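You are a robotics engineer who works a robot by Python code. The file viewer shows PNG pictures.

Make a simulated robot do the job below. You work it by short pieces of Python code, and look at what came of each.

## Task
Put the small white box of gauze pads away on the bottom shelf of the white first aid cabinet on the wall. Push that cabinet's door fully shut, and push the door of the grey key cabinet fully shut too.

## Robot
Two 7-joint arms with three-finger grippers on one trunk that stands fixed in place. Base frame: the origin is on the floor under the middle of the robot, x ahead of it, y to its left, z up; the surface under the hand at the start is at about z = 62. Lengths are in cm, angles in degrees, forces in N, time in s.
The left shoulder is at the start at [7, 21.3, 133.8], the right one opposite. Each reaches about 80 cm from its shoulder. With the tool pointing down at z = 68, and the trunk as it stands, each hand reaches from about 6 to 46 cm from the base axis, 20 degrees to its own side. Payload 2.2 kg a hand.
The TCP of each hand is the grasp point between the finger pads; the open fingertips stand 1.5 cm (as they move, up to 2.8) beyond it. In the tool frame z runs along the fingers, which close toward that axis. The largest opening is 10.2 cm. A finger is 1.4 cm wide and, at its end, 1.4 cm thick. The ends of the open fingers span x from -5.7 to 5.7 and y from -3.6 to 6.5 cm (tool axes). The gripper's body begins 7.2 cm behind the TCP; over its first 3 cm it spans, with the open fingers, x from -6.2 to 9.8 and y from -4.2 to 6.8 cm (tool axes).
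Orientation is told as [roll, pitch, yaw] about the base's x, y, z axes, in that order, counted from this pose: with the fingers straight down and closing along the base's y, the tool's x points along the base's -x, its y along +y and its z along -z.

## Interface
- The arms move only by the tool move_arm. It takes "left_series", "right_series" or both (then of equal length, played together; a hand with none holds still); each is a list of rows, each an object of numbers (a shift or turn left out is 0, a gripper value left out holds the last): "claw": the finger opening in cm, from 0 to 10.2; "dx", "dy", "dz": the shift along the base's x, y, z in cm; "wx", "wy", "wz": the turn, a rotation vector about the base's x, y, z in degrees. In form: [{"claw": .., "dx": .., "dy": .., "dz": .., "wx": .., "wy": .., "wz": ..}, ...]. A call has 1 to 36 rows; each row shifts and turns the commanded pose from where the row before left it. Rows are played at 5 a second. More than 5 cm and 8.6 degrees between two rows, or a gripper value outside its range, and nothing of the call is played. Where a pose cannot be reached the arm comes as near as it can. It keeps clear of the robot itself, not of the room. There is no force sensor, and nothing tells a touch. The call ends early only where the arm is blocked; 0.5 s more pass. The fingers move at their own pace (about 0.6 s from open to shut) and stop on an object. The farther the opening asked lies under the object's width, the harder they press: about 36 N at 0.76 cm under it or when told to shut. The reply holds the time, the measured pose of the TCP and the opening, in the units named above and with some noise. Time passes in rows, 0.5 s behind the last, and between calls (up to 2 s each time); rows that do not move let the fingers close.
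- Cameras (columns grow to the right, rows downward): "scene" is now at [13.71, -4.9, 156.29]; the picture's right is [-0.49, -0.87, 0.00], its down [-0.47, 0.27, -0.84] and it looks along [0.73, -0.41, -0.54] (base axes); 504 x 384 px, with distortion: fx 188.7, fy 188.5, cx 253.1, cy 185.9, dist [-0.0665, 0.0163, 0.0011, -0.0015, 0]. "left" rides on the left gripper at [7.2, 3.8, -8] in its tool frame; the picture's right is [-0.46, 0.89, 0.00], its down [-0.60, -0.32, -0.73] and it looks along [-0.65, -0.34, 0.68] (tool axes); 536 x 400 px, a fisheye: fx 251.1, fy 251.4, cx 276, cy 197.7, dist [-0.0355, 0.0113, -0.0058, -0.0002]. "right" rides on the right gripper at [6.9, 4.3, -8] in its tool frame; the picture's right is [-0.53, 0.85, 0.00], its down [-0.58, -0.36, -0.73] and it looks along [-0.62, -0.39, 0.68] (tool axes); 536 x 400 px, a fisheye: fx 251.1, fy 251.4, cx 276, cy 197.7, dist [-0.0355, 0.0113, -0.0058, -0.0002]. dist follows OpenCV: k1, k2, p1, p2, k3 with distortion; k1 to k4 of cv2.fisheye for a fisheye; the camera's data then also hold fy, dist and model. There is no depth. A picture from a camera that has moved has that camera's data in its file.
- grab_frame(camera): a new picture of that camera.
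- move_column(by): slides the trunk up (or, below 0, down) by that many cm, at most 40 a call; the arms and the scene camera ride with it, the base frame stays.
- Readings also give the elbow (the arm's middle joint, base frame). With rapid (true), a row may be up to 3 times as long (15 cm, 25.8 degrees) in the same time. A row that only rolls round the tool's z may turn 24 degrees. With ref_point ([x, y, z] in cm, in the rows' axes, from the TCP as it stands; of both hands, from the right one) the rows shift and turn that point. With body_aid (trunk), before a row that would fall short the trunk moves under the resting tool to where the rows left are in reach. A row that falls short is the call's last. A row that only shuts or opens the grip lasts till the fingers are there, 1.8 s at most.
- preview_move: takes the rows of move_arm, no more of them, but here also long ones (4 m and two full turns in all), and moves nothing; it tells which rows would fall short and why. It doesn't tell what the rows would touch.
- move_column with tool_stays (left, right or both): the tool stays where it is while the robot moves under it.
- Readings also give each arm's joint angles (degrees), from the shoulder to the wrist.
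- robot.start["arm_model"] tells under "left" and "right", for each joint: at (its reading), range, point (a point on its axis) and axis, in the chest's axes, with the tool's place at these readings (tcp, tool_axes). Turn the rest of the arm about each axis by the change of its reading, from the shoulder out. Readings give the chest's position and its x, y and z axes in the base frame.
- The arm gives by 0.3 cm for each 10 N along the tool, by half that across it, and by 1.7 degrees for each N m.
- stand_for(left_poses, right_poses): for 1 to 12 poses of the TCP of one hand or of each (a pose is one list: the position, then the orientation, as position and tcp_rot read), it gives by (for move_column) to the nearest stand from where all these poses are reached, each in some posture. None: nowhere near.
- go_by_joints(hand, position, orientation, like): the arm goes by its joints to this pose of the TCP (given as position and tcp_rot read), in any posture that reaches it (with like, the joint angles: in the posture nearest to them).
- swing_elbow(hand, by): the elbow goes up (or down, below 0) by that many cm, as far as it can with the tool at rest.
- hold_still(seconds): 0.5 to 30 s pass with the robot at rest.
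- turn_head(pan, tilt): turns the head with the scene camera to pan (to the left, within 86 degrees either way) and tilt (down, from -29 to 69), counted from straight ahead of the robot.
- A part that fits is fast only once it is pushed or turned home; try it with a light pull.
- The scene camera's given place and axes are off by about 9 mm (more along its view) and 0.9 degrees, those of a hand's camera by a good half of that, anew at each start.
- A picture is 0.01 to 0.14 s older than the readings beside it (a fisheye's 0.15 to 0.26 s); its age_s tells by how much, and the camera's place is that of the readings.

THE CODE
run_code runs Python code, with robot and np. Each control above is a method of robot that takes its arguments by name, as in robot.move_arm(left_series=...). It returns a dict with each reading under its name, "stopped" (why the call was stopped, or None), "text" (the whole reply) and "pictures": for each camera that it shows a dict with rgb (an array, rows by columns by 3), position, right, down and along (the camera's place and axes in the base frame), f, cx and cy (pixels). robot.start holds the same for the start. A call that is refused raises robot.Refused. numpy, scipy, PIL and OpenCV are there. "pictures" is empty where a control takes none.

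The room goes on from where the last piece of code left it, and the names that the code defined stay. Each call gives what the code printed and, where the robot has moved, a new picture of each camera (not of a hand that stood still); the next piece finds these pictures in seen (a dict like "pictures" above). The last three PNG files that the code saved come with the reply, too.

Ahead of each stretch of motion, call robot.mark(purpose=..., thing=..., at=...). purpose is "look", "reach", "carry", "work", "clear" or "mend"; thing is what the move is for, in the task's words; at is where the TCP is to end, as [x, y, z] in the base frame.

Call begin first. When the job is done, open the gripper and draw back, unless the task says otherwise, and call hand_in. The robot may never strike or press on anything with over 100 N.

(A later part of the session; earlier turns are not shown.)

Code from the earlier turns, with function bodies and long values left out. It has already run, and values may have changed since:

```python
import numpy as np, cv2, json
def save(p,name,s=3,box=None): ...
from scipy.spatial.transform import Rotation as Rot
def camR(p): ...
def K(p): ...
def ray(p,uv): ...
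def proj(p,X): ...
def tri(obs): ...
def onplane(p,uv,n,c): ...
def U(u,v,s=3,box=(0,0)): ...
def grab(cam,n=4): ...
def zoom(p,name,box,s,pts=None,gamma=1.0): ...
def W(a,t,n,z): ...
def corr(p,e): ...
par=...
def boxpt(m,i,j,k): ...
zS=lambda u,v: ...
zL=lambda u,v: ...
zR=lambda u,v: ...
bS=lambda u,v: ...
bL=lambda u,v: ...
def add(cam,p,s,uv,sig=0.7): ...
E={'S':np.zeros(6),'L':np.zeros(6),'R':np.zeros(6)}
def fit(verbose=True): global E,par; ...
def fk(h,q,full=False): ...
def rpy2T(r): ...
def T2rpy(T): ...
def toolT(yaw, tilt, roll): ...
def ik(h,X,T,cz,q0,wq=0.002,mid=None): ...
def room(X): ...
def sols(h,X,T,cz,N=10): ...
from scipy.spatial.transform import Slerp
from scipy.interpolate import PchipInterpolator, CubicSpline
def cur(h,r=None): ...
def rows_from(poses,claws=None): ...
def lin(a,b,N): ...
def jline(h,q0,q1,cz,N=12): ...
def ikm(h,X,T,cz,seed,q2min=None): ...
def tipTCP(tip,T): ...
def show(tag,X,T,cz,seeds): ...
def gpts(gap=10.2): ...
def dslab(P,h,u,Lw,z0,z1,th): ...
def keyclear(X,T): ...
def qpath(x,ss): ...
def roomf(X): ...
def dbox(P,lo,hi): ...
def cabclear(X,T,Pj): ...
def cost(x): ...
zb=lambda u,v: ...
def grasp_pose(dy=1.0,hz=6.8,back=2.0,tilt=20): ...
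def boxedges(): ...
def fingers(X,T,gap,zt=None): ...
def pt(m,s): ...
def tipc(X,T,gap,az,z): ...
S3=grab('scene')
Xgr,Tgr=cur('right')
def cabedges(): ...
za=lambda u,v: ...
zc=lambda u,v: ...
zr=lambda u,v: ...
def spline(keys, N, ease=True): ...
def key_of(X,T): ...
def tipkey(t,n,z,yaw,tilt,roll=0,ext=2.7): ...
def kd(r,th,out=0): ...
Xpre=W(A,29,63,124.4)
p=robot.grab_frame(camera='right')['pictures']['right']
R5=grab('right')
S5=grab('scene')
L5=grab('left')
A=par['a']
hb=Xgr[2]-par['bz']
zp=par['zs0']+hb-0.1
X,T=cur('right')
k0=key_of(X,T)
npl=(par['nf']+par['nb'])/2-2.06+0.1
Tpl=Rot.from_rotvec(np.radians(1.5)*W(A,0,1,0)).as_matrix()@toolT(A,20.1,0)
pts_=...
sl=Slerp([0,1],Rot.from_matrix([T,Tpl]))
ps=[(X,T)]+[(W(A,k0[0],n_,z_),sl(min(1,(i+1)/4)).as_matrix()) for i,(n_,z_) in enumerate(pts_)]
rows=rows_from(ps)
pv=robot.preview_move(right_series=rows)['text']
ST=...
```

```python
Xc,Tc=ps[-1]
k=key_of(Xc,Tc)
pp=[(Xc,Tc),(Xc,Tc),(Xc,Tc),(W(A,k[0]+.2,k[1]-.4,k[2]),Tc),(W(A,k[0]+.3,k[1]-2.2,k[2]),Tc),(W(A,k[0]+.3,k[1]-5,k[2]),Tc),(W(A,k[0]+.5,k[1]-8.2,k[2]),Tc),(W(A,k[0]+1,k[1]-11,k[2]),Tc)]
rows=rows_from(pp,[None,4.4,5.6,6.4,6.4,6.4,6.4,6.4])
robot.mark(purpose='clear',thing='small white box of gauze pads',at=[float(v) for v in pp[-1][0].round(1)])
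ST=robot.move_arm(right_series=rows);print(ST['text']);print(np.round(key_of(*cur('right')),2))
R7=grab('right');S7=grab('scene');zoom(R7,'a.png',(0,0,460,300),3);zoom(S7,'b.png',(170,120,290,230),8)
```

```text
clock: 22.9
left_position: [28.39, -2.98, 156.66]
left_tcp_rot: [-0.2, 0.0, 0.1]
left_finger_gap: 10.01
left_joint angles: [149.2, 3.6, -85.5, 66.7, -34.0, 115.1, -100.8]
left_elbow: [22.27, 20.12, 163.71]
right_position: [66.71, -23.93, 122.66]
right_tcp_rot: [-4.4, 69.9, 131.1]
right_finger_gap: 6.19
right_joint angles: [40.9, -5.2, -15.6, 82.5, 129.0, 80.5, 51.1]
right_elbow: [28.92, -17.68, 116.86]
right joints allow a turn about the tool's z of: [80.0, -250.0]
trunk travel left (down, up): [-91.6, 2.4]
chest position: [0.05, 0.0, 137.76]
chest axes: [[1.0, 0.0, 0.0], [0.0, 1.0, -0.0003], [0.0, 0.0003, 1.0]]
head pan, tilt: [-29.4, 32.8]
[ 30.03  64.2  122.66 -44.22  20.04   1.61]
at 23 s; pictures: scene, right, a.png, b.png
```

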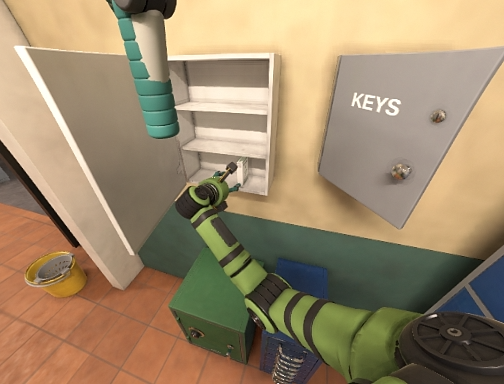

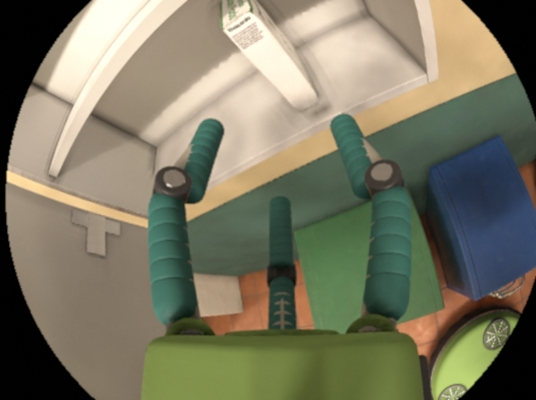

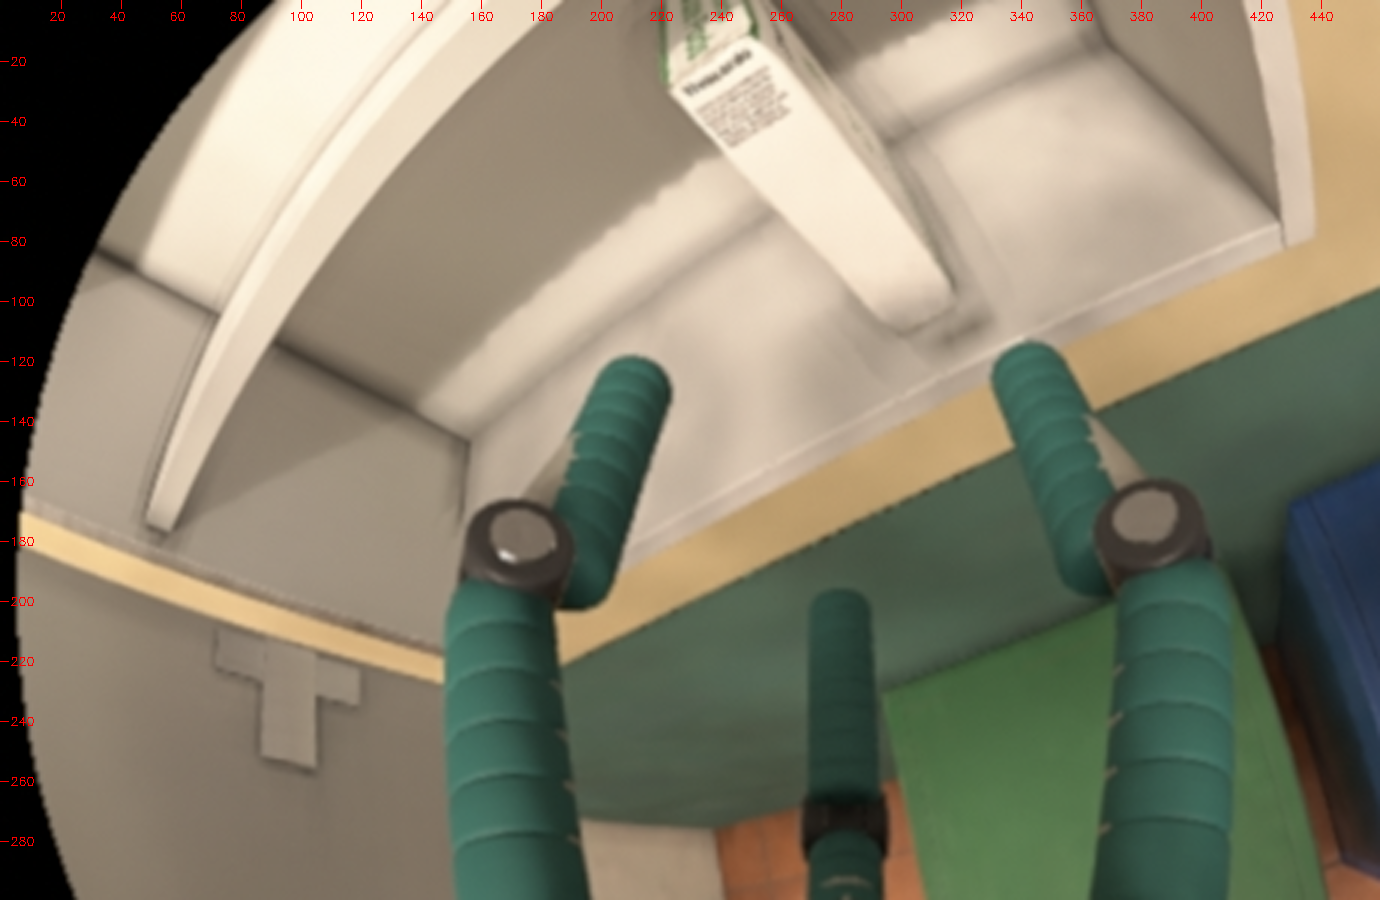

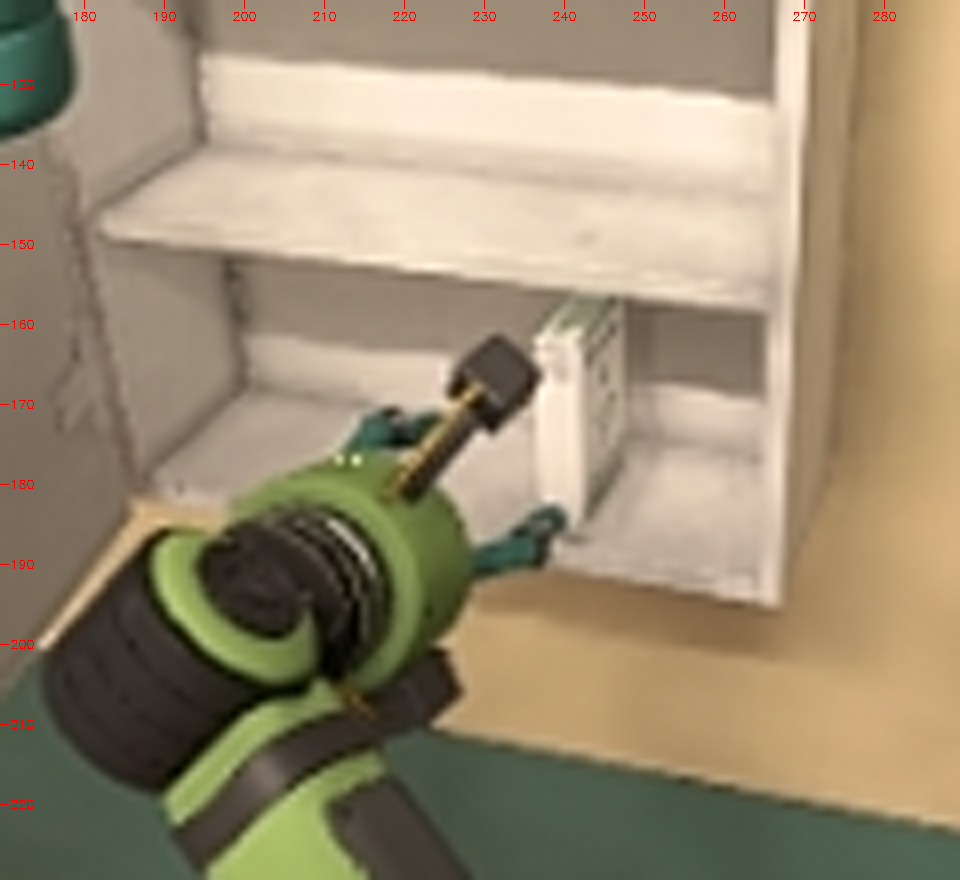

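```python
Pv=np.array([52.4,69.7]);TH0=80.3;LD=35.4
def wd(r,th,out=0):
    th=np.radians(th);return (Pv[0]-r*np.cos(th)+out*np.sin(th),Pv[1]-r*np.sin(th)-out*np.cos(th))
print(wd(LD,TH0),wd(LD,TH0,-1.5),par['dft'],par['dfn'])
EXT=2.5
def tsp(keys,N,ease=True):
    return [(X-EXT*T[:,2],T) for X,T in spline(keys,N,ease)]
def spheres():
    S_=[]
    for az in (90,210,330):
        c=np.array([np.cos(np.radians(az)),np.sin(np.radians(az)),0])
        for z in (1.8,.8,-.2,-1.2): S_.append([*(c*.95+[0,0,z]),.7])
        S_.append([*(c*1.7+[0,0,-2.3]),1.0])
        for s in (.33,.66,1): S_.append([*(c*(1.7+1.6*s)+[0,0,-2.3-5*s]),.9])
    for az in range(0,360,30):
        for z in (-8.2,-12): S_.append([4.6*np.cos(np.radians(az)),4.6*np.sin(np.radians(az)),z,1])
    S_+=[[7.6,4.7,-9.3,2.2],[0,0,-21.3,6.5]]
    return np.array(S_)
SP=spheres()
def doordist(X,T,th):
    P=roomf(X+SP[:,:3]@T.T);t=np.radians(th);d=P[:,:2]-Pv
    r=d@[-np.cos(t),-np.sin(t)];o_=d@[np.sin(t),-np.cos(t)]
    return dbox(np.stack([r,o_,P[:,2]],1),[0,-1.5,115.6],[LD,0,160.9])-SP[:,3]
def doorangle(X,T,th):
    while th>-3 and doordist(X,T,th).min()<0: th-=0.1
    return th
Xc,Tc=pp[-1];k0=key_of(Xc+EXT*Tc[:,2],Tc);ZH=119.6
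keysA=[k0,[34.5,49,120.5,-25,10,0],[40,35,ZH,-4,1,0],[44.5,30.6,ZH,2,0,0],[49,32.3,ZH,-3,0,0],[*wd(31.6,TH0,4.4),ZH,-13,0,0]]
psA=tsp(keysA,19)
for X,T in psA:
    d=doordist(X,T,TH0);print(np.round(key_of(X+EXT*T[:,2],T),1),d.min().round(1),d.argmin())
keysB=[keysA[-1],[*wd(31.3,70,2.2),ZH,-14,0,0],[*wd(31,58,1.4),ZH,-16,0,0],[*wd(31,45,1.1),ZH,-20,0,0],[*wd(31,30,.8),ZH,-27,0,0],[*wd(31,15,.4),ZH,-34,0,0],[*wd(31,3,.1),ZH,-40,0,0]]
psB=tsp(keysB,18);th=TH0
for X,T in psB:
    th=doorangle(X,T,th);d=doordist(X,T,th);print(np.round(key_of(X+EXT*T[:,2],T),1),'door %.1f'%th,d.argmin(),'body',d[24:].min().round(1))
rowsA=rows_from(psA);rowsB=rows_from(psB)
def mx(rows): return round(max(np.linalg.norm([r['dx'],r['dy'],r['dz']]) for r in rows),2),round(max(np.linalg.norm([r['wx'],r['wy'],r['wz']]) for r in rows),2)
print(mx(rowsA),mx(rowsB));print(robot.preview_move(right_series=rows_from(psA+psB[2::2]))['text'])
zoom(S5,'a.png',(0,30,200,270),5)
```

```text
(np.float64(46.4354759633989), np.float64(34.80609719425459)) (np.float64(44.95692075976562), np.float64(35.058831263602094)) 44.75768816942156 34.9639988990666
[ 30.   66.5 121.8 -44.3  20.1   1.6] 10.0 49
[ 30.2  65.2 121.7 -43.1  19.4   1.4] 10.0 49
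[ 30.7  63.  121.5 -40.9  18.2   1.1] 9.9 49
[ 31.4  60.2 121.3 -38.1  16.6   0.8] 9.9 49
[ 32.1  57.4 121.1 -35.1  15.    0.5] 10.3 49
[ 32.8  54.6 120.9 -31.9  13.4   0.2] 10.2 42
[ 33.6  51.9 120.7 -28.6  11.7   0.1] 9.6 42
[ 34.5  49.1 120.5 -25.2  10.1   0. ] 9.0 42
[ 35.3  46.4 120.3 -21.4   8.3  -0. ] 8.6 42
[ 36.2  43.6 120.1 -17.2   6.2   0. ] 9.1 42
[ 37.2  40.8 119.9 -12.9   4.2   0. ] 7.7 16
[ 38.3  38.1 119.7  -8.7   2.5   0. ] 6.3 16
[ 39.6  35.7 119.6  -5.    1.2  -0. ] 4.8 16
[ 41.2  33.2 119.6  -1.5   0.5  -0. ] 4.0 16
[ 43.4  31.  119.6   1.5   0.1   0. ] 4.1 0
[ 45.9  30.8 119.6   1.3  -0.    0. ] 3.3 0
[ 48.7  32.1 119.6  -2.4  -0.    0. ] 2.1 0
[ 50.3  34.  119.6  -6.5  -0.    0. ] 1.9 1
[ 51.2  36.3 119.6 -10.5  -0.    0. ] 0.6 4
[ 51.4  37.8 119.6 -13.   -0.    0. ] 0.0 4
[ 51.4  37.8 119.6 -13.   -0.    0. ] door 80.3 4 body 3.9
[ 50.1  38.  119.6 -13.1  -0.    0. ] door 78.2 4 body 4.0
[ 47.9  38.4 119.6 -13.3  -0.    0. ] door 74.6 4 body 4.2
[ 45.2  39.1 119.6 -13.7  -0.    0. ] door 70.2 4 body 4.5
[ 42.6  39.9 119.6 -14.2  -0.    0. ] door 65.9 4 body 4.9
[ 40.   41.1 119.6 -14.9  -0.    0. ] door 61.5 4 body 5.2
[ 37.6  42.4 119.6 -15.8  -0.    0. ] door 57.2 4 body 5.4
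[ 35.2  43.9 119.6 -17.   -0.    0. ] door 53.0 4 body 5.6
[ 32.9  45.6 119.6 -18.6  -0.    0. ] door 48.4 0 body 5.8
[ 30.8  47.4 119.6 -20.4  -0.    0. ] door 43.5 0 body 6.1
[ 28.9  49.4 119.6 -22.6  -0.    0. ] door 38.5 0 body 6.5
[ 27.1  51.7 119.6 -25.1  -0.    0. ] door 33.5 0 body 6.8
[ 25.7  54.  119.6 -27.5  -0.    0. ] door 28.7 0 body 7.1
[ 24.4  56.5 119.6 -29.8  -0.    0. ] door 23.8 0 body 7.5
[ 23.2  59.1 119.6 -32.1  -0.    0. ] door 18.8 0 body 7.9
[ 22.4  61.8 119.6 -34.4  -0.    0. ] door 14.0 0 body 8.2
[ 21.9  64.5 119.6 -36.9  -0.    0. ] door 9.1 0 body 8.6
[ 21.6  66.7 119.6 -38.9  -0.    0. ] door 5.1 0 body 9.0
[ 21.4  68.  119.6 -40.   -0.    0. ] door 2.9 0 body 9.2
(np.float64(3.12), np.float64(4.78)) (np.float64(2.78), np.float64(2.47))
every row is in reach
at 23 s; pictures: scene, a.png
```

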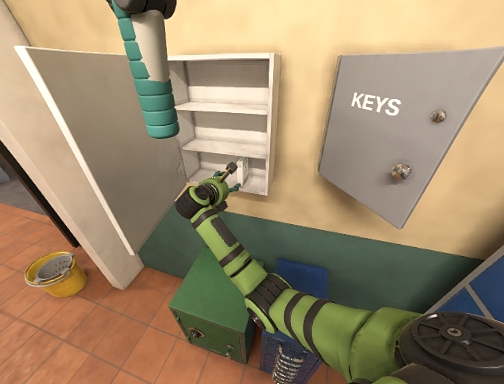

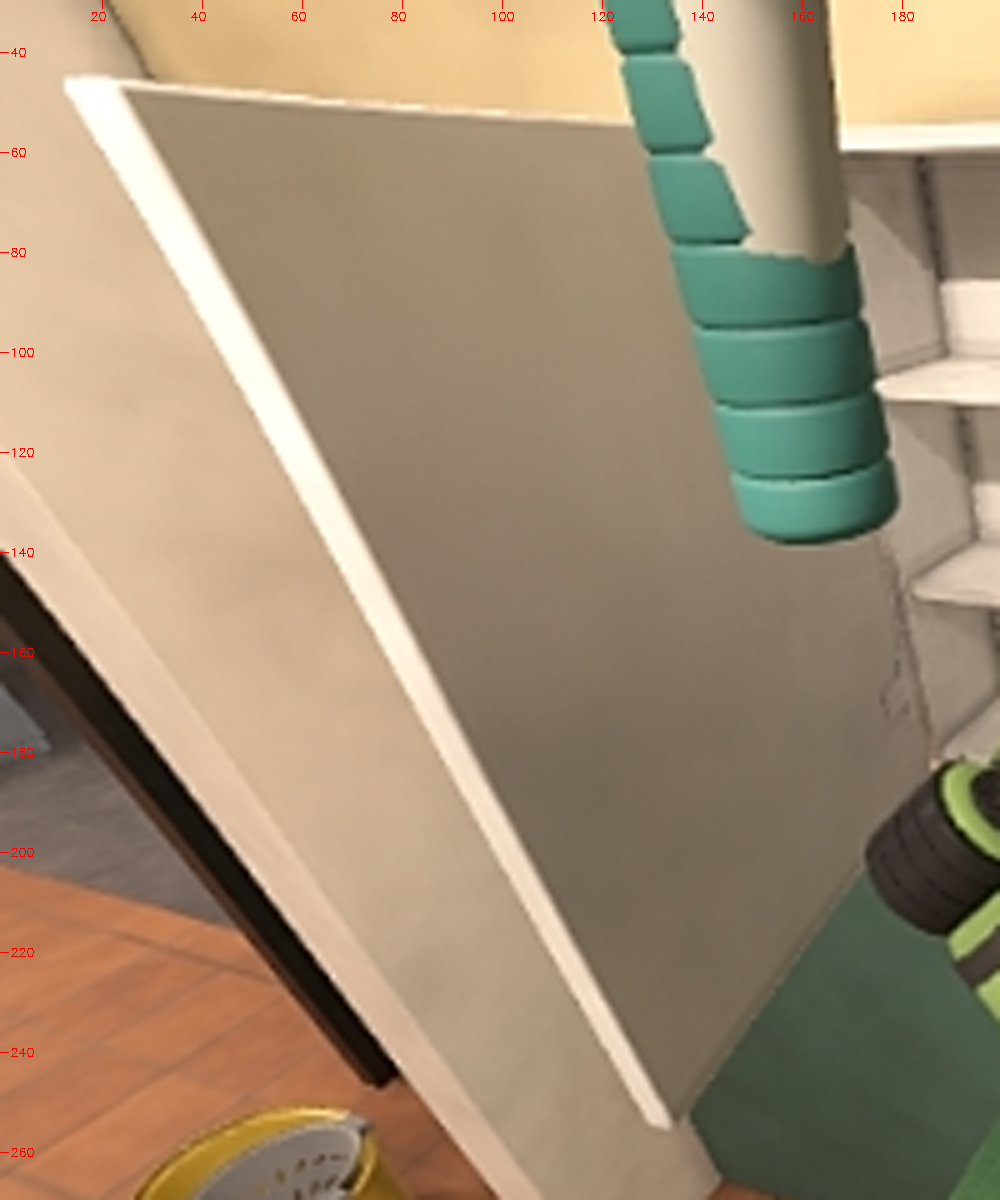

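```python
keysA=[k0,[34.5,49,120.5,-25,10,0],[40,35,ZH,-4,1,0],[44.8,30.4,ZH,2,0,0],[49.8,32.0,ZH,-4,0,0],[*wd(32.0,TH0,5.3),ZH,-14,0,0]]
psA=tsp(keysA,18)
print([round(doordist(X,T,TH0).min(),1) for X,T in psA])
cl=[None]+[max(0.5,6.4-1.0*i) for i in range(1,19)]
rowsA=rows_from(psA,cl);print(mx(rowsA))
keysB=[keysA[-1],[*wd(32,70,2.0),ZH,-15,0,0],[*wd(31.6,58,1.4),ZH,-17,0,0],[*wd(31.2,45,1.1),ZH,-20,0,0],[*wd(31,30,.8),ZH,-27,0,0],[*wd(31,15,.4),ZH,-34,0,0],[*wd(31,3,.1),ZH,-40,0,0]]
psB=tsp(keysB,18)
pv=robot.preview_move(right_series=rows_from(psA+psB[1:]))['text'];print(pv)
if pv.startswith('every'):
    robot.mark(purpose='reach',thing='door of the white first aid cabinet',at=[float(v) for v in psA[-1][0].round(1)])
    ST=robot.move_arm(right_series=rowsA);print(ST['text'])
    X,T=cur('right');print(np.round(key_of(X+EXT*T[:,2],T),2))
    R8=grab('right');S8=grab('scene')
    def dooredges(th):
        E_=[]
        for o_ in (0,-1.5):
            E_.append([W(A,*wd(LD,th,o_),z) for z in np.linspace(115.6,135,12)]);E_.append([W(A,*wd(r,th,o_),115.6) for r in np.linspace(0,LD,12)])
        return E_
    zoom(corr(R8,E['R']),'a.png',(0,0,536,400),3,dooredges(TH0)+fingers(X,T,0.3,EXT));zoom(S8,'b.png',(40,140,260,330),5)
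```

```text
[np.float64(10.0), np.float64(10.0), np.float64(9.9), np.float64(10.0), np.float64(10.4), np.float64(10.1), np.float64(9.4), np.float64(8.7), np.float64(8.8), np.float64(8.3), np.float64(6.7), np.float64(5.1), np.float64(4.0), np.float64(4.1), np.float64(3.7), np.float64(2.8), np.float64(2.8), np.float64(1.6), np.float64(1.0)]
(np.float64(3.43), np.float64(5.16))
every row is in reach
clock: 27.8
left_position: [28.42, -3.02, 156.65]
left_tcp_rot: [-0.2, 0.0, 0.1]
left_finger_gap: 10.01
left_joint angles: [149.1, 3.7, -85.5, 66.8, -34.0, 115.0, -100.7]
left_elbow: [22.36, 20.24, 163.83]
right_position: [60.87, 11.19, 119.54]
right_tcp_rot: [-151.2, 89.5, 15.0]
right_finger_gap: 0.24
right_joint angles: [50.5, -18.1, -74.1, 58.7, 133.2, 84.3, 88.7]
right_elbow: [28.93, -9.42, 121.0]
right joints allow a turn about the tool's z of: [0.0, -270.0]
trunk travel left (down, up): [-91.6, 2.4]
chest position: [0.04, -0.03, 137.98]
chest axes: [[1.0, 0.0, -0.0001], [0.0, 1.0, -0.0001], [0.0001, 0.0001, 1.0]]
head pan, tilt: [-29.4, 32.8]
[ 52.12  37.45 119.56 -13.8   -0.44   0.24]
at 28 s; pictures: scene, right, a.png, b.png
```

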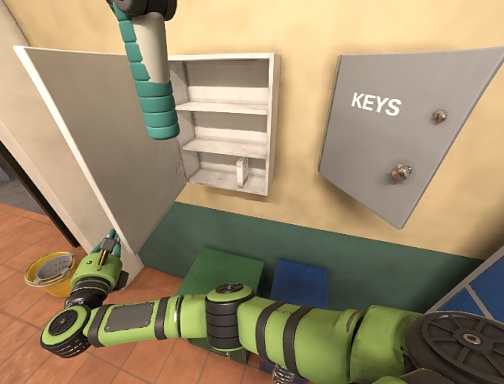

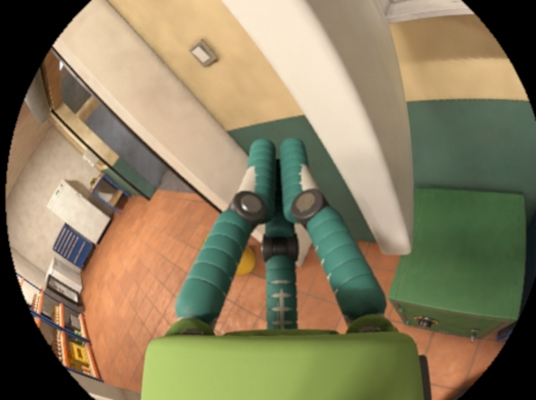

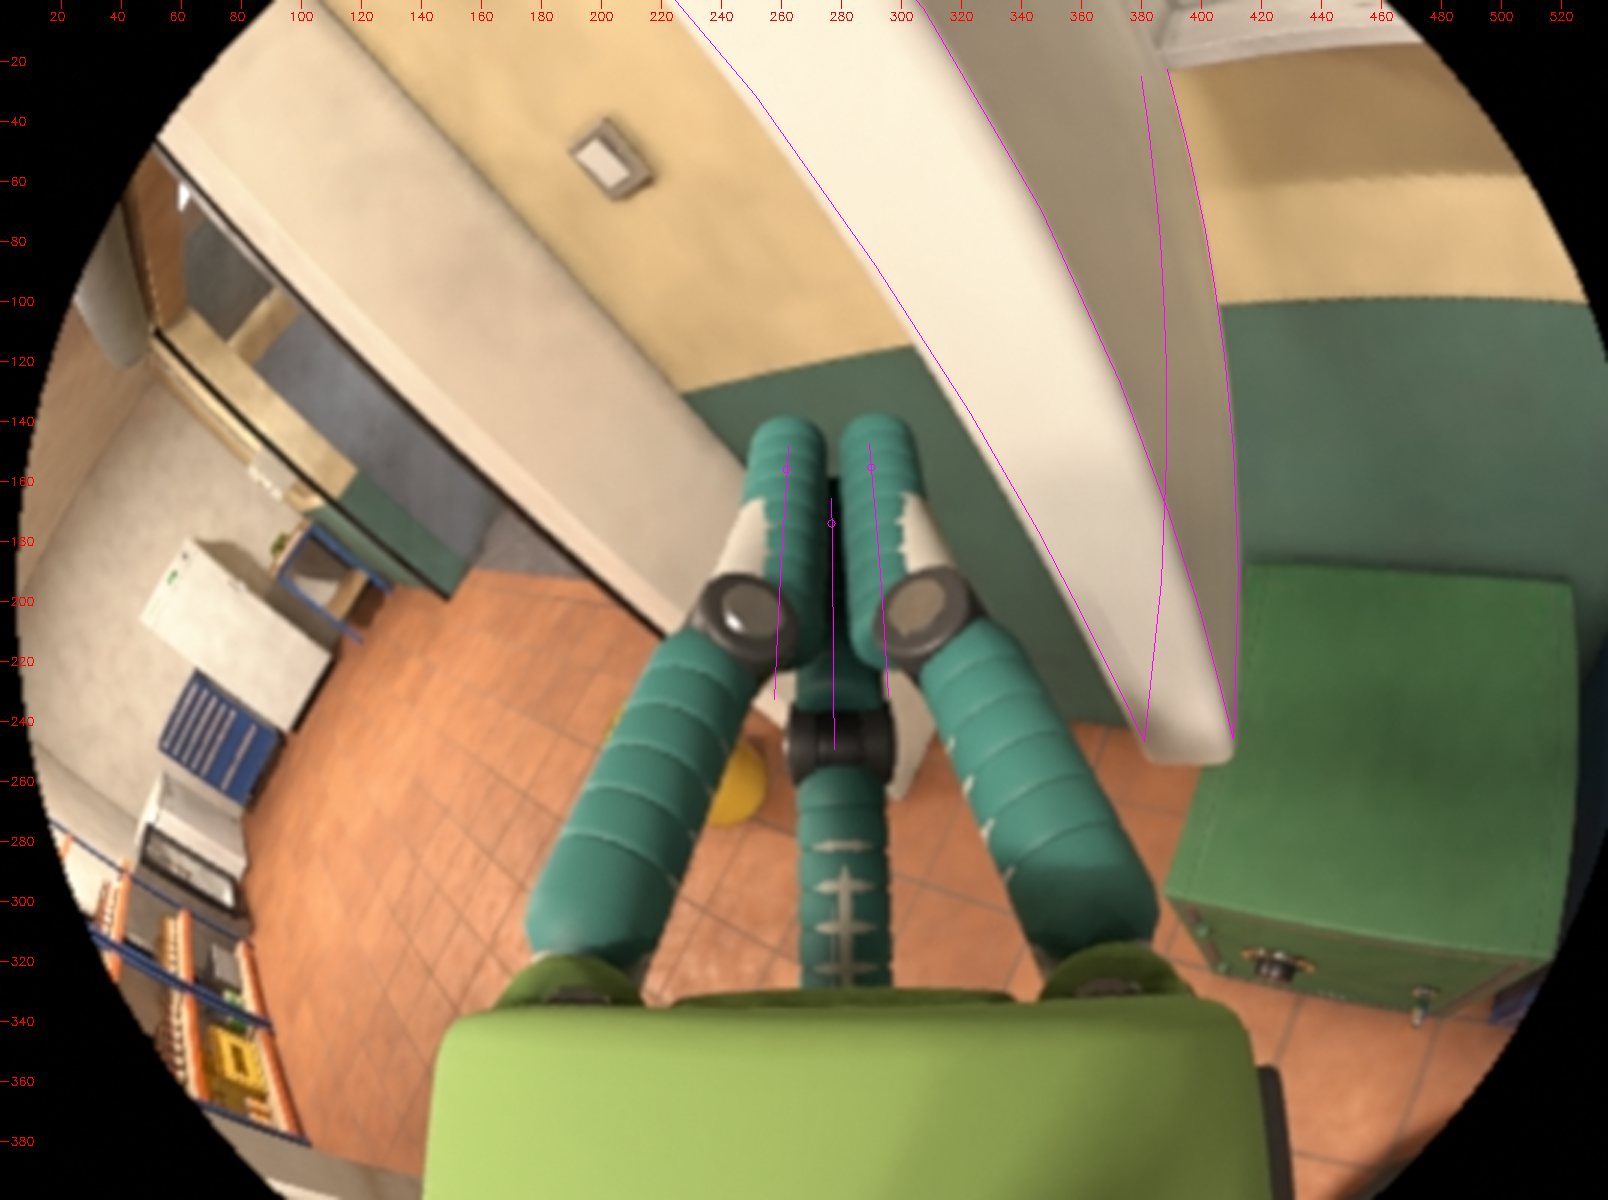

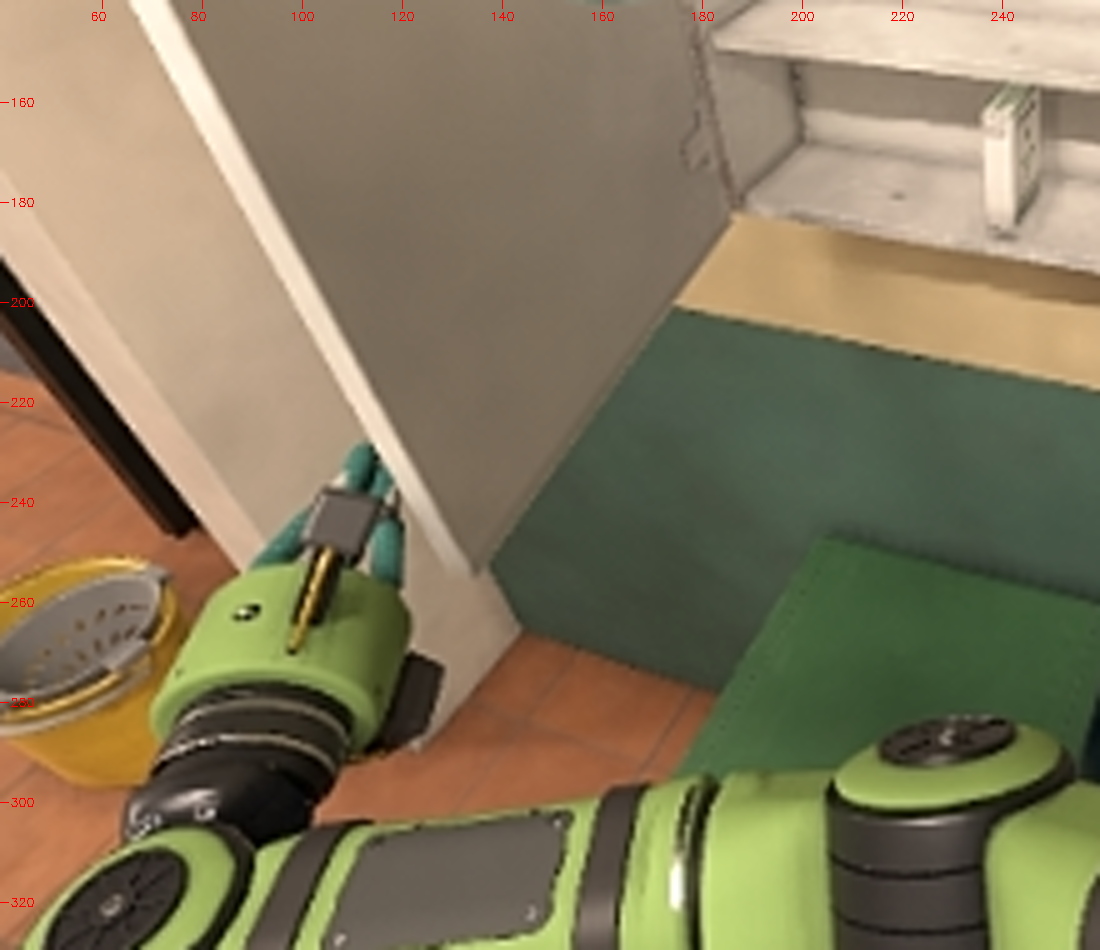

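```python
keysB=[keysA[-1],[*wd(32,70,2.0),ZH,-15,0,0],[*wd(31.6,58,1.4),ZH,-17,0,0],[*wd(31.2,45,1.1),ZH,-20,0,0],[*wd(31,30,.8),ZH,-27,0,0],[*wd(31,15,.4),ZH,-35,0,0],[21.4,70.45,ZH,-43,0,0]]
def spline2(keys,v):
    Kk=np.array(keys,float);d=np.r_[0,np.cumsum(np.maximum(np.linalg.norm(np.diff(Kk[:,:3],axis=0),axis=1),0.58*np.linalg.norm(np.diff(Kk[:,3:],axis=0),axis=1)))]
    f=PchipInterpolator(d,Kk);v=np.array(v,float);s=np.r_[0,np.cumsum(v)]/v.sum()*d[-1]
    return [(W(A,*k[:3])-EXT*toolT(*k[3:])[:,2],toolT(*k[3:])) for k in f(s)]
psB=spline2(keysB,[1,1.5,2,2.4]+[2.7]*12+[2.4,2.1,1.7,1.4,1.1,.8,.6,.45,.3])
rowsB=rows_from(psB);print(len(rowsB),mx(rowsB));pv=robot.preview_move(right_series=rowsB)['text'];print(pv)
if pv.startswith('every'):
    robot.mark(purpose='work',thing='door of the white first aid cabinet',at=[float(v) for v in psB[-1][0].round(1)])
    ST=robot.move_arm(right_series=rowsB);print(ST['text'])
    X,T=cur('right');print(np.round(key_of(X+EXT*T[:,2],T),2))
    R9=grab('right');S9=grab('scene');L9=grab('left')
    zoom(R9,'a.png',(0,0,536,400),3);zoom(S9,'b.png',(150,30,330,230),6);zoom(L9,'c.png',(170,170,380,370),6)
```

```text
25 (np.float64(2.69), np.float64(2.58))
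every row is in reach
clock: 33.2
left_position: [28.02, -2.81, 156.79]
left_tcp_rot: [-0.3, -0.2, 0.1]
left_finger_gap: 10.01
left_joint angles: [149.1, 3.7, -85.5, 66.9, -34.0, 114.9, -100.7]
left_elbow: [22.57, 20.5, 164.12]
right_position: [62.6, -32.04, 119.75]
right_tcp_rot: [-166.8, 89.6, -29.7]
right_finger_gap: 0.21
right_joint angles: [41.8, 33.1, -54.9, 91.9, 141.4, 87.7, 86.0]
right_elbow: [25.62, -35.64, 119.36]
right joints allow a turn about the tool's z of: [110.0, -280.0]
trunk travel left (down, up): [-91.6, 2.4]
chest position: [-0.33, 0.27, 137.94]
chest axes: [[1.0, 0.0, 0.003], [0.0, 1.0, -0.0022], [-0.003, 0.0022, 1.0]]
head pan, tilt: [-29.4, 32.8]
[ 21.46  69.49 119.77 -42.9   -0.39   0.09]
at 33 s; pictures: scene, right, left, a.png, b.png, c.png
```

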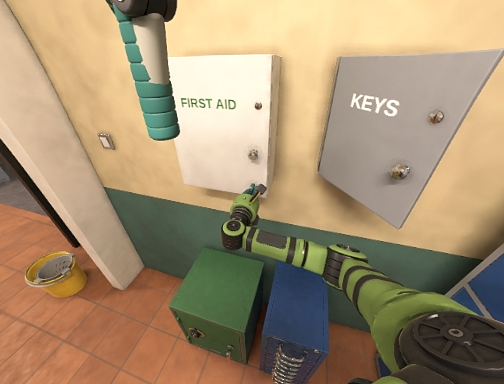

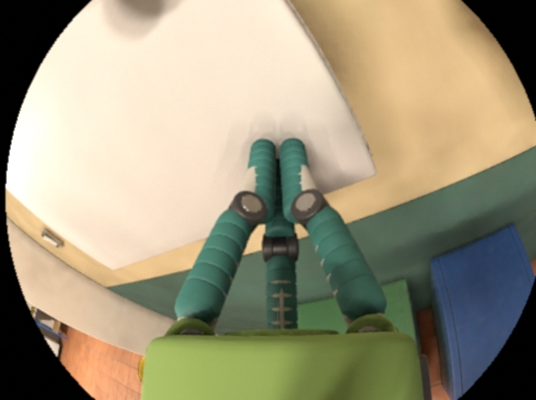

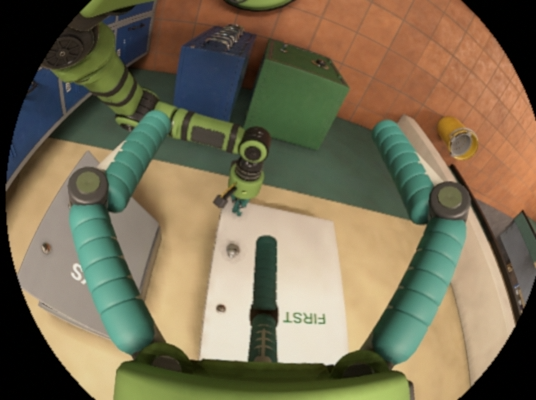

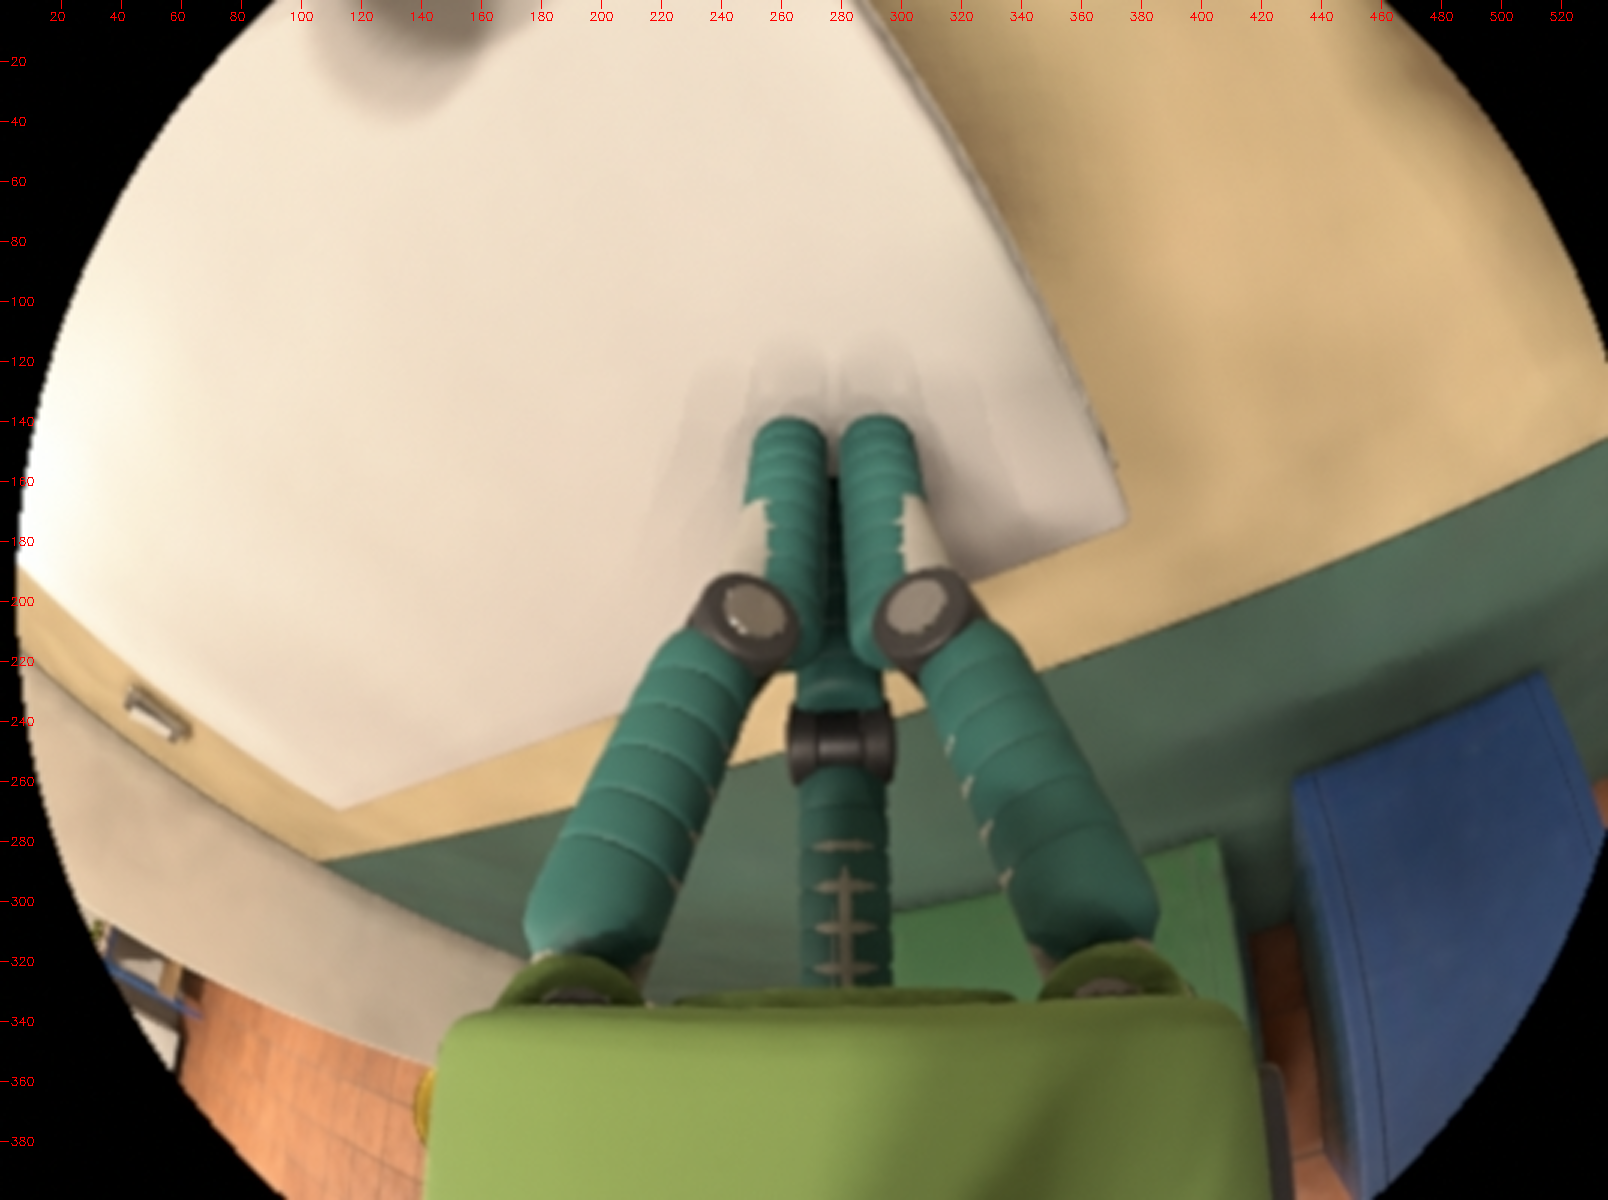

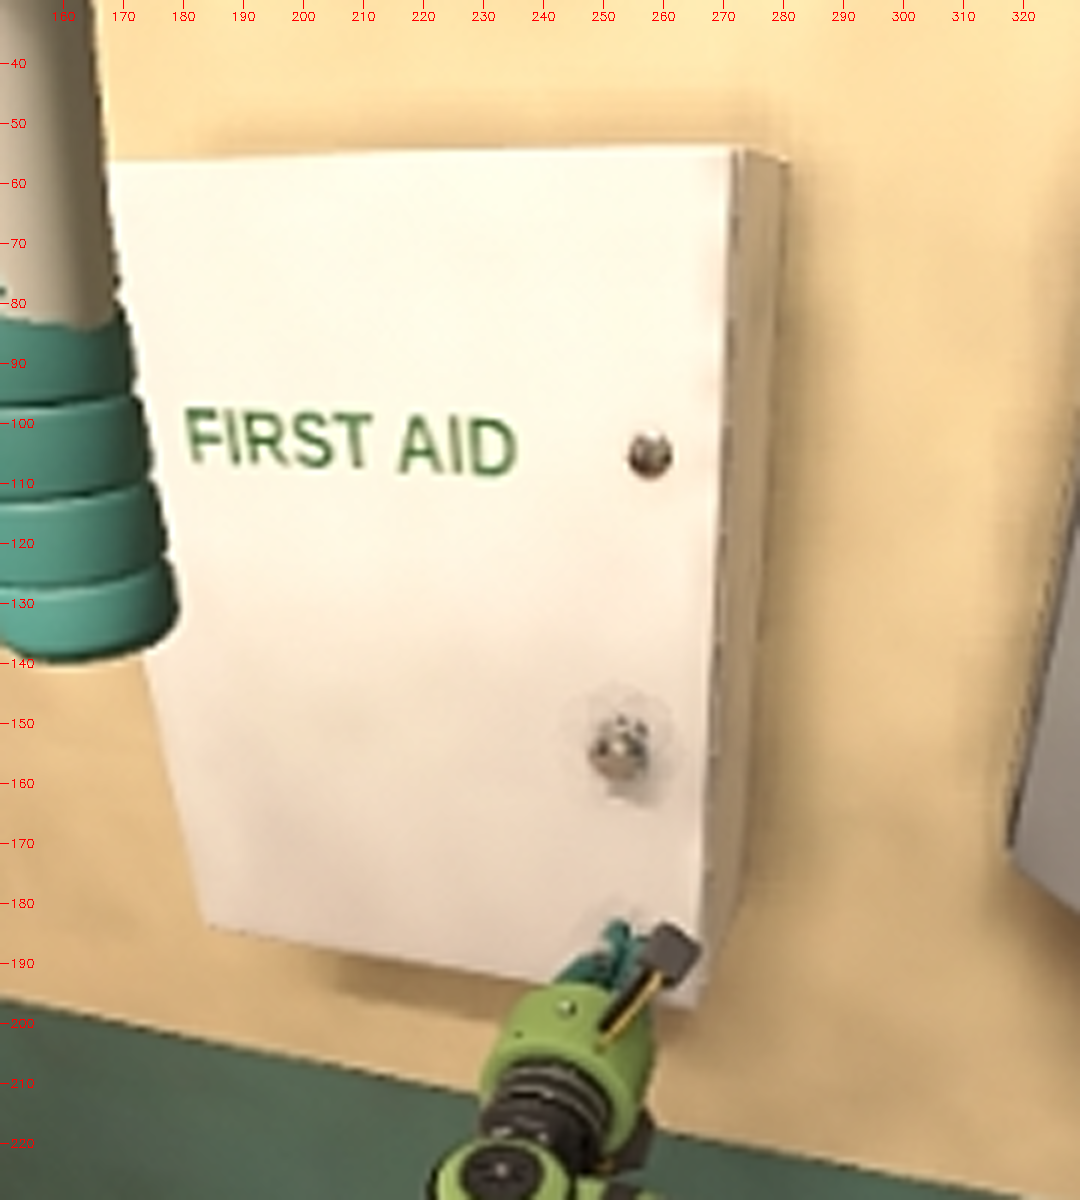

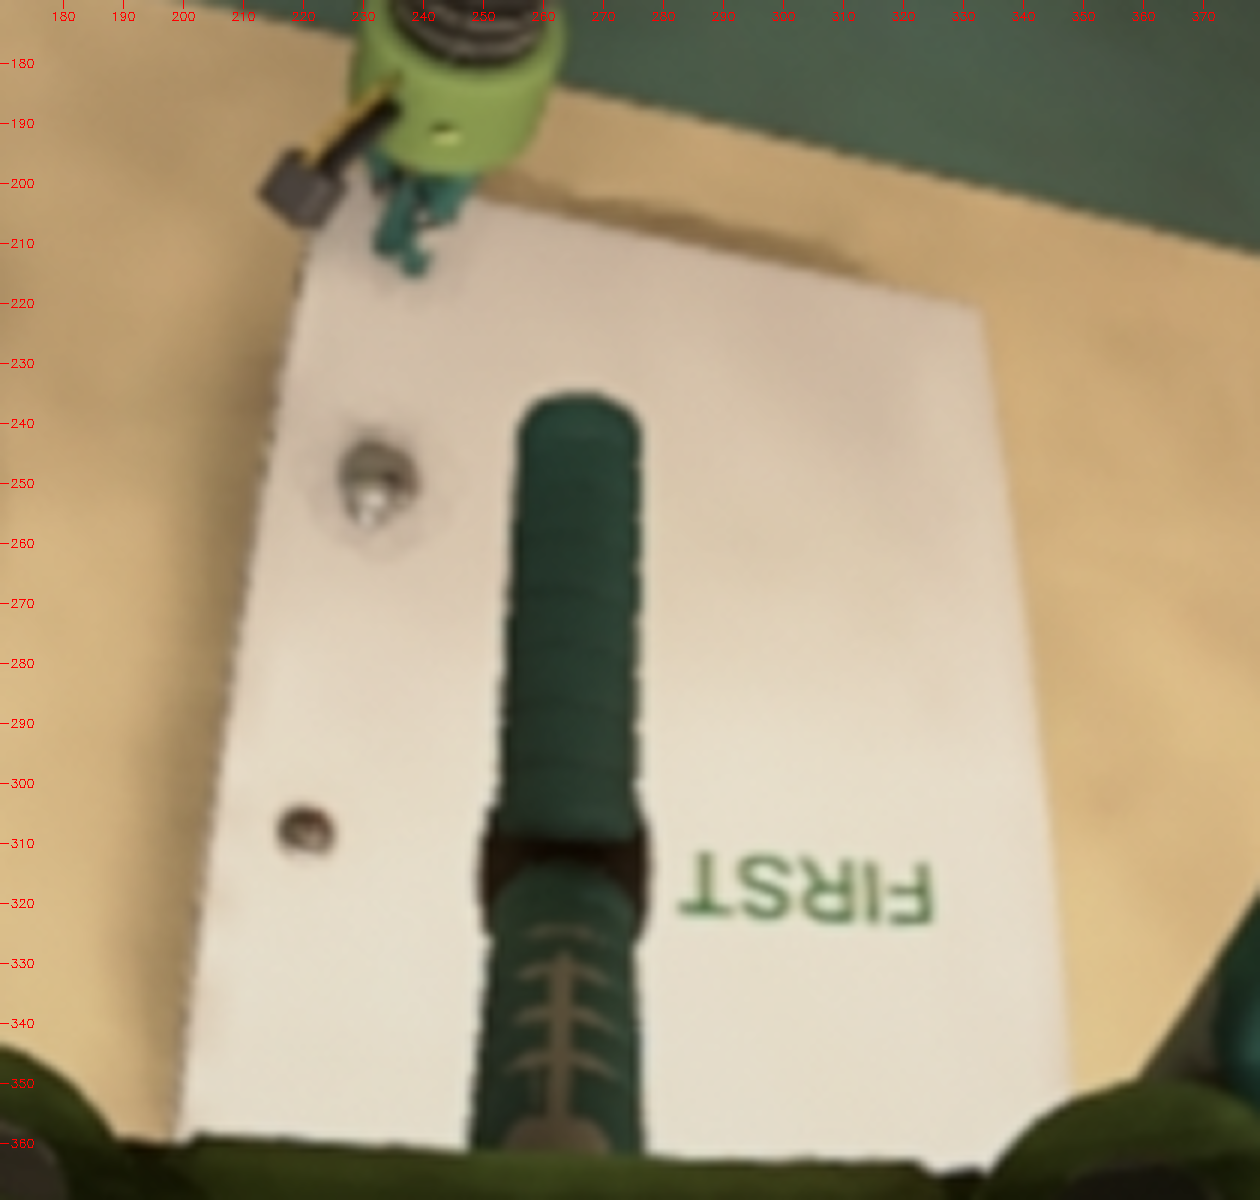

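```python
Lc5=corr(L5,E['L']);zl=lambda u,v:U(u,v,5,(0,130))
for uv in [zl(186,875),zl(196,856),zl(553,1052)]: print('key body top',roomf(onplane(Lc5,uv,[0,0,1],160.4)).round(1))
KP=np.array([par['kt'],par['kn']]);KL=np.hypot(par['kft']-par['kt'],par['kfn']-par['kn']);KT=np.degrees(np.arctan2(par['kn']-par['kfn'],par['kt']-par['kft']));print(KP,KL,KT)
def kdist(X,T,th):
    P=roomf(X+SP[:,:3]@T.T);t=np.radians(th);d=P[:,:2]-KP
    Q=np.stack([d@[-np.cos(t),-np.sin(t)],d@[np.sin(t),-np.cos(t)],P[:,2]],1)
    return np.minimum(dbox(Q,[0,-1.2,125.3],[KL,0,160.4]),dbox(Q,[23,0,137.3],[26.6,3.5,140.8]))-SP[:,3]
def wdist(X,T):
    P=roomf(X+SP[:,:3]@T.T);return (np.minimum(dbox(P,[16.9,69.6,115],[52.5,83,161]),dbox(P,[19,66,127],[24,70,133]))-SP[:,3]).min()
Xc,Tc=psB[-1];k0=key_of(Xc+EXT*Tc[:,2],Tc);ZK=130.3;rk=20.5
keysC=[k0,[20.6,66.3,119.8,-44,-1,0],[14,62.3,122,-51,-8,0],[2,59.5,126.5,-63,-18,0],[*kd(rk,KT,2.5),ZK,-75,-26,0]]
psC=spline2(keysC,[.5,.8]+[1]*9+[.8,.45])
keysD=[keysC[-1],[*kd(rk,KT-5,.3),ZK,-74,-25,0],[*kd(rk,30,.3),ZK,-67,-22,0],[*kd(rk,15,.3),ZK,-59,-19,0],[KP[0]-rk,76.1,ZK,-50,-15,0]]
psD=spline2(keysD,[1.2,1.5,1.8,2.1,2.2,2.2,2.1,1.9,1.6,1.3,1,.8,.6,.45,.3])
for X,T in psC: print(np.round(key_of(X+EXT*T[:,2],T),1),round(kdist(X,T,KT).min(),1),round(wdist(X,T),1))
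th=KT
for X,T in psD:
    while th>-3 and kdist(X,T,th).min()<0: th-=.1
    d=kdist(X,T,th);print(np.round(key_of(X+EXT*T[:,2],T),1),round(th,1),d.argmin(),d[24:].min().round(1))
rowsC=rows_from(psC);rowsD=rows_from(psD);print(mx(rowsC),mx(rowsD))
print(robot.preview_move(right_series=rowsC+rowsD)['text'])
```

```text
key body top [-33.8  82.6 160.4]
key body top [-20.2  64.5 160.4]
key body top [ -9.3  89.7 160.4]
[-0.46121132 75.40745652] 29.399584513831694 50.10031287667226
[ 21.4  70.4 119.6 -43.   -0.    0. ] 21.3 -0.7
[ 21.2  68.5 119.6 -43.2  -0.2   0. ] 22.1 1.0
[ 20.5  66.1 119.8 -44.1  -1.1   0. ] 22.3 3.4
[ 18.2  64.1 120.6 -46.6  -3.7   0. ] 21.3 5.4
[ 14.8  62.6 121.7 -50.1  -7.2  -0. ] 19.4 6.4
[ 11.8  61.6 122.8 -53.3 -10.   -0. ] 17.6 8.4
[  8.7  60.7 124.  -56.4 -12.8  -0. ] 15.7 10.9
[  5.5  60.1 125.3 -59.6 -15.4  -0. ] 13.7 13.8
[  2.3  59.5 126.4 -62.7 -17.8   0. ] 11.6 16.7
[ -0.9  59.1 127.4 -65.7 -20.    0. ] 9.5 18.3
[ -4.2  58.7 128.4 -68.6 -22.    0. ] 7.3 20.0
[ -7.5  58.3 129.3 -71.5 -23.9   0. ] 5.0 22.1
[-10.2  58.2 129.9 -73.8 -25.3   0. ] 3.2 23.9
[-11.7  58.1 130.3 -75.  -26.   -0. ] 2.1 25.0
[-11.7  58.1 130.3 -75.  -26.    0. ] 50.1 0 8.4
[-12.7  58.8 130.3 -74.9 -25.8   0. ] 50.1 0 7.2
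[-13.8  59.8 130.3 -74.5 -25.4   0. ] 48.3 0 6.6
[-15.1  61.  130.3 -73.7 -24.8   0. ] 43.5 0 7.0
[-16.5  62.6 130.3 -71.3 -23.7  -0. ] 37.7 8 7.4
[-17.8  64.4 130.3 -67.8 -22.3   0. ] 31.5 8 7.7
[-18.9  66.3 130.3 -64.6 -21.1  -0. ] 25.4 8 8.0
[-19.7  68.3 130.3 -61.4 -19.9   0. ] 19.4 8 8.2
[-20.2  70.1 130.3 -58.6 -18.8   0. ] 14.2 8 8.4
[-20.5  71.6 130.3 -56.3 -17.9   0. ] 9.8 8 8.4
[-20.7  72.9 130.3 -54.4 -17.1   0. ] 6.1 8 8.4
[-20.8  73.9 130.3 -53.  -16.4  -0. ] 3.3 8 8.4
[-20.9  74.7 130.3 -51.9 -15.9  -0. ] 1.0 8 8.4
[-20.9  75.3 130.3 -51.  -15.5  -0. ] -0.7 8 8.4
[-21.   75.8 130.3 -50.4 -15.2  -0. ] -2.0 8 8.4
[-21.   76.1 130.3 -50.  -15.   -0. ] -2.8 8 8.3
(np.float64(3.66), np.float64(4.96)) (np.float64(2.22), np.float64(3.71))
every row is in reach
at 33 s; pictures: scene
```

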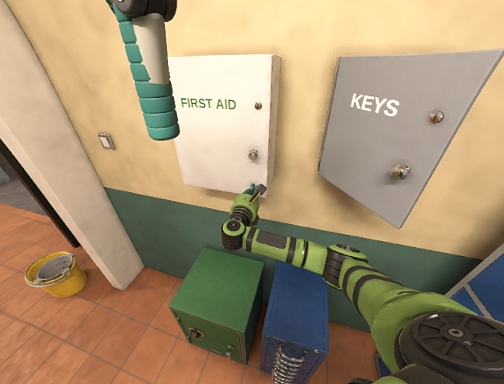

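```python
robot.mark(purpose='reach',thing='door of the grey key cabinet',at=[float(v) for v in psC[-1][0].round(1)])
ST=robot.move_arm(right_series=rowsC);print(ST['text'])
X,T=cur('right');print(np.round(key_of(X+EXT*T[:,2],T),2))
R10=grab('right');S10=grab('scene')
def kedges(th):
    return [[W(A,*kd(r,th),125.3) for r in np.linspace(0,KL,14)],[W(A,*kd(0,th),z) for z in np.linspace(125.3,160.4,14)],[W(A,*kd(KL,th),z) for z in np.linspace(125.3,160.4,14)]]
zoom(corr(R10,E['R']),'a.png',(0,0,536,400),3,kedges(KT));zoom(S10,'b.png',(150,30,330,230),6)
```

```text
clock: 36.3
left_position: [28.48, -3.04, 156.66]
left_tcp_rot: [-0.2, 0.2, 0.2]
left_finger_gap: 10.01
left_joint angles: [149.2, 3.5, -85.5, 66.4, -34.1, 115.2, -100.8]
left_elbow: [22.39, 20.22, 163.84]
right_position: [32.26, -47.05, 129.41]
right_tcp_rot: [-179.9, 63.4, -74.9]
right_finger_gap: 0.23
right_joint angles: [-17.8, 38.5, -2.3, 133.6, 98.1, 94.2, 69.9]
right_elbow: [2.42, -40.21, 114.25]
right joints allow a turn about the tool's z of: [100.0, -240.0]
trunk travel left (down, up): [-91.6, 2.4]
chest position: [-0.02, 0.02, 137.76]
chest axes: [[1.0, 0.0, 0.0001], [0.0, 1.0, -0.0003], [-0.0001, 0.0003, 1.0]]
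head pan, tilt: [-29.4, 32.8]
[-11.78  57.98 130.53 -75.01 -26.6    0.05]
at 36 s; pictures: scene, right, left, a.png, b.png
```

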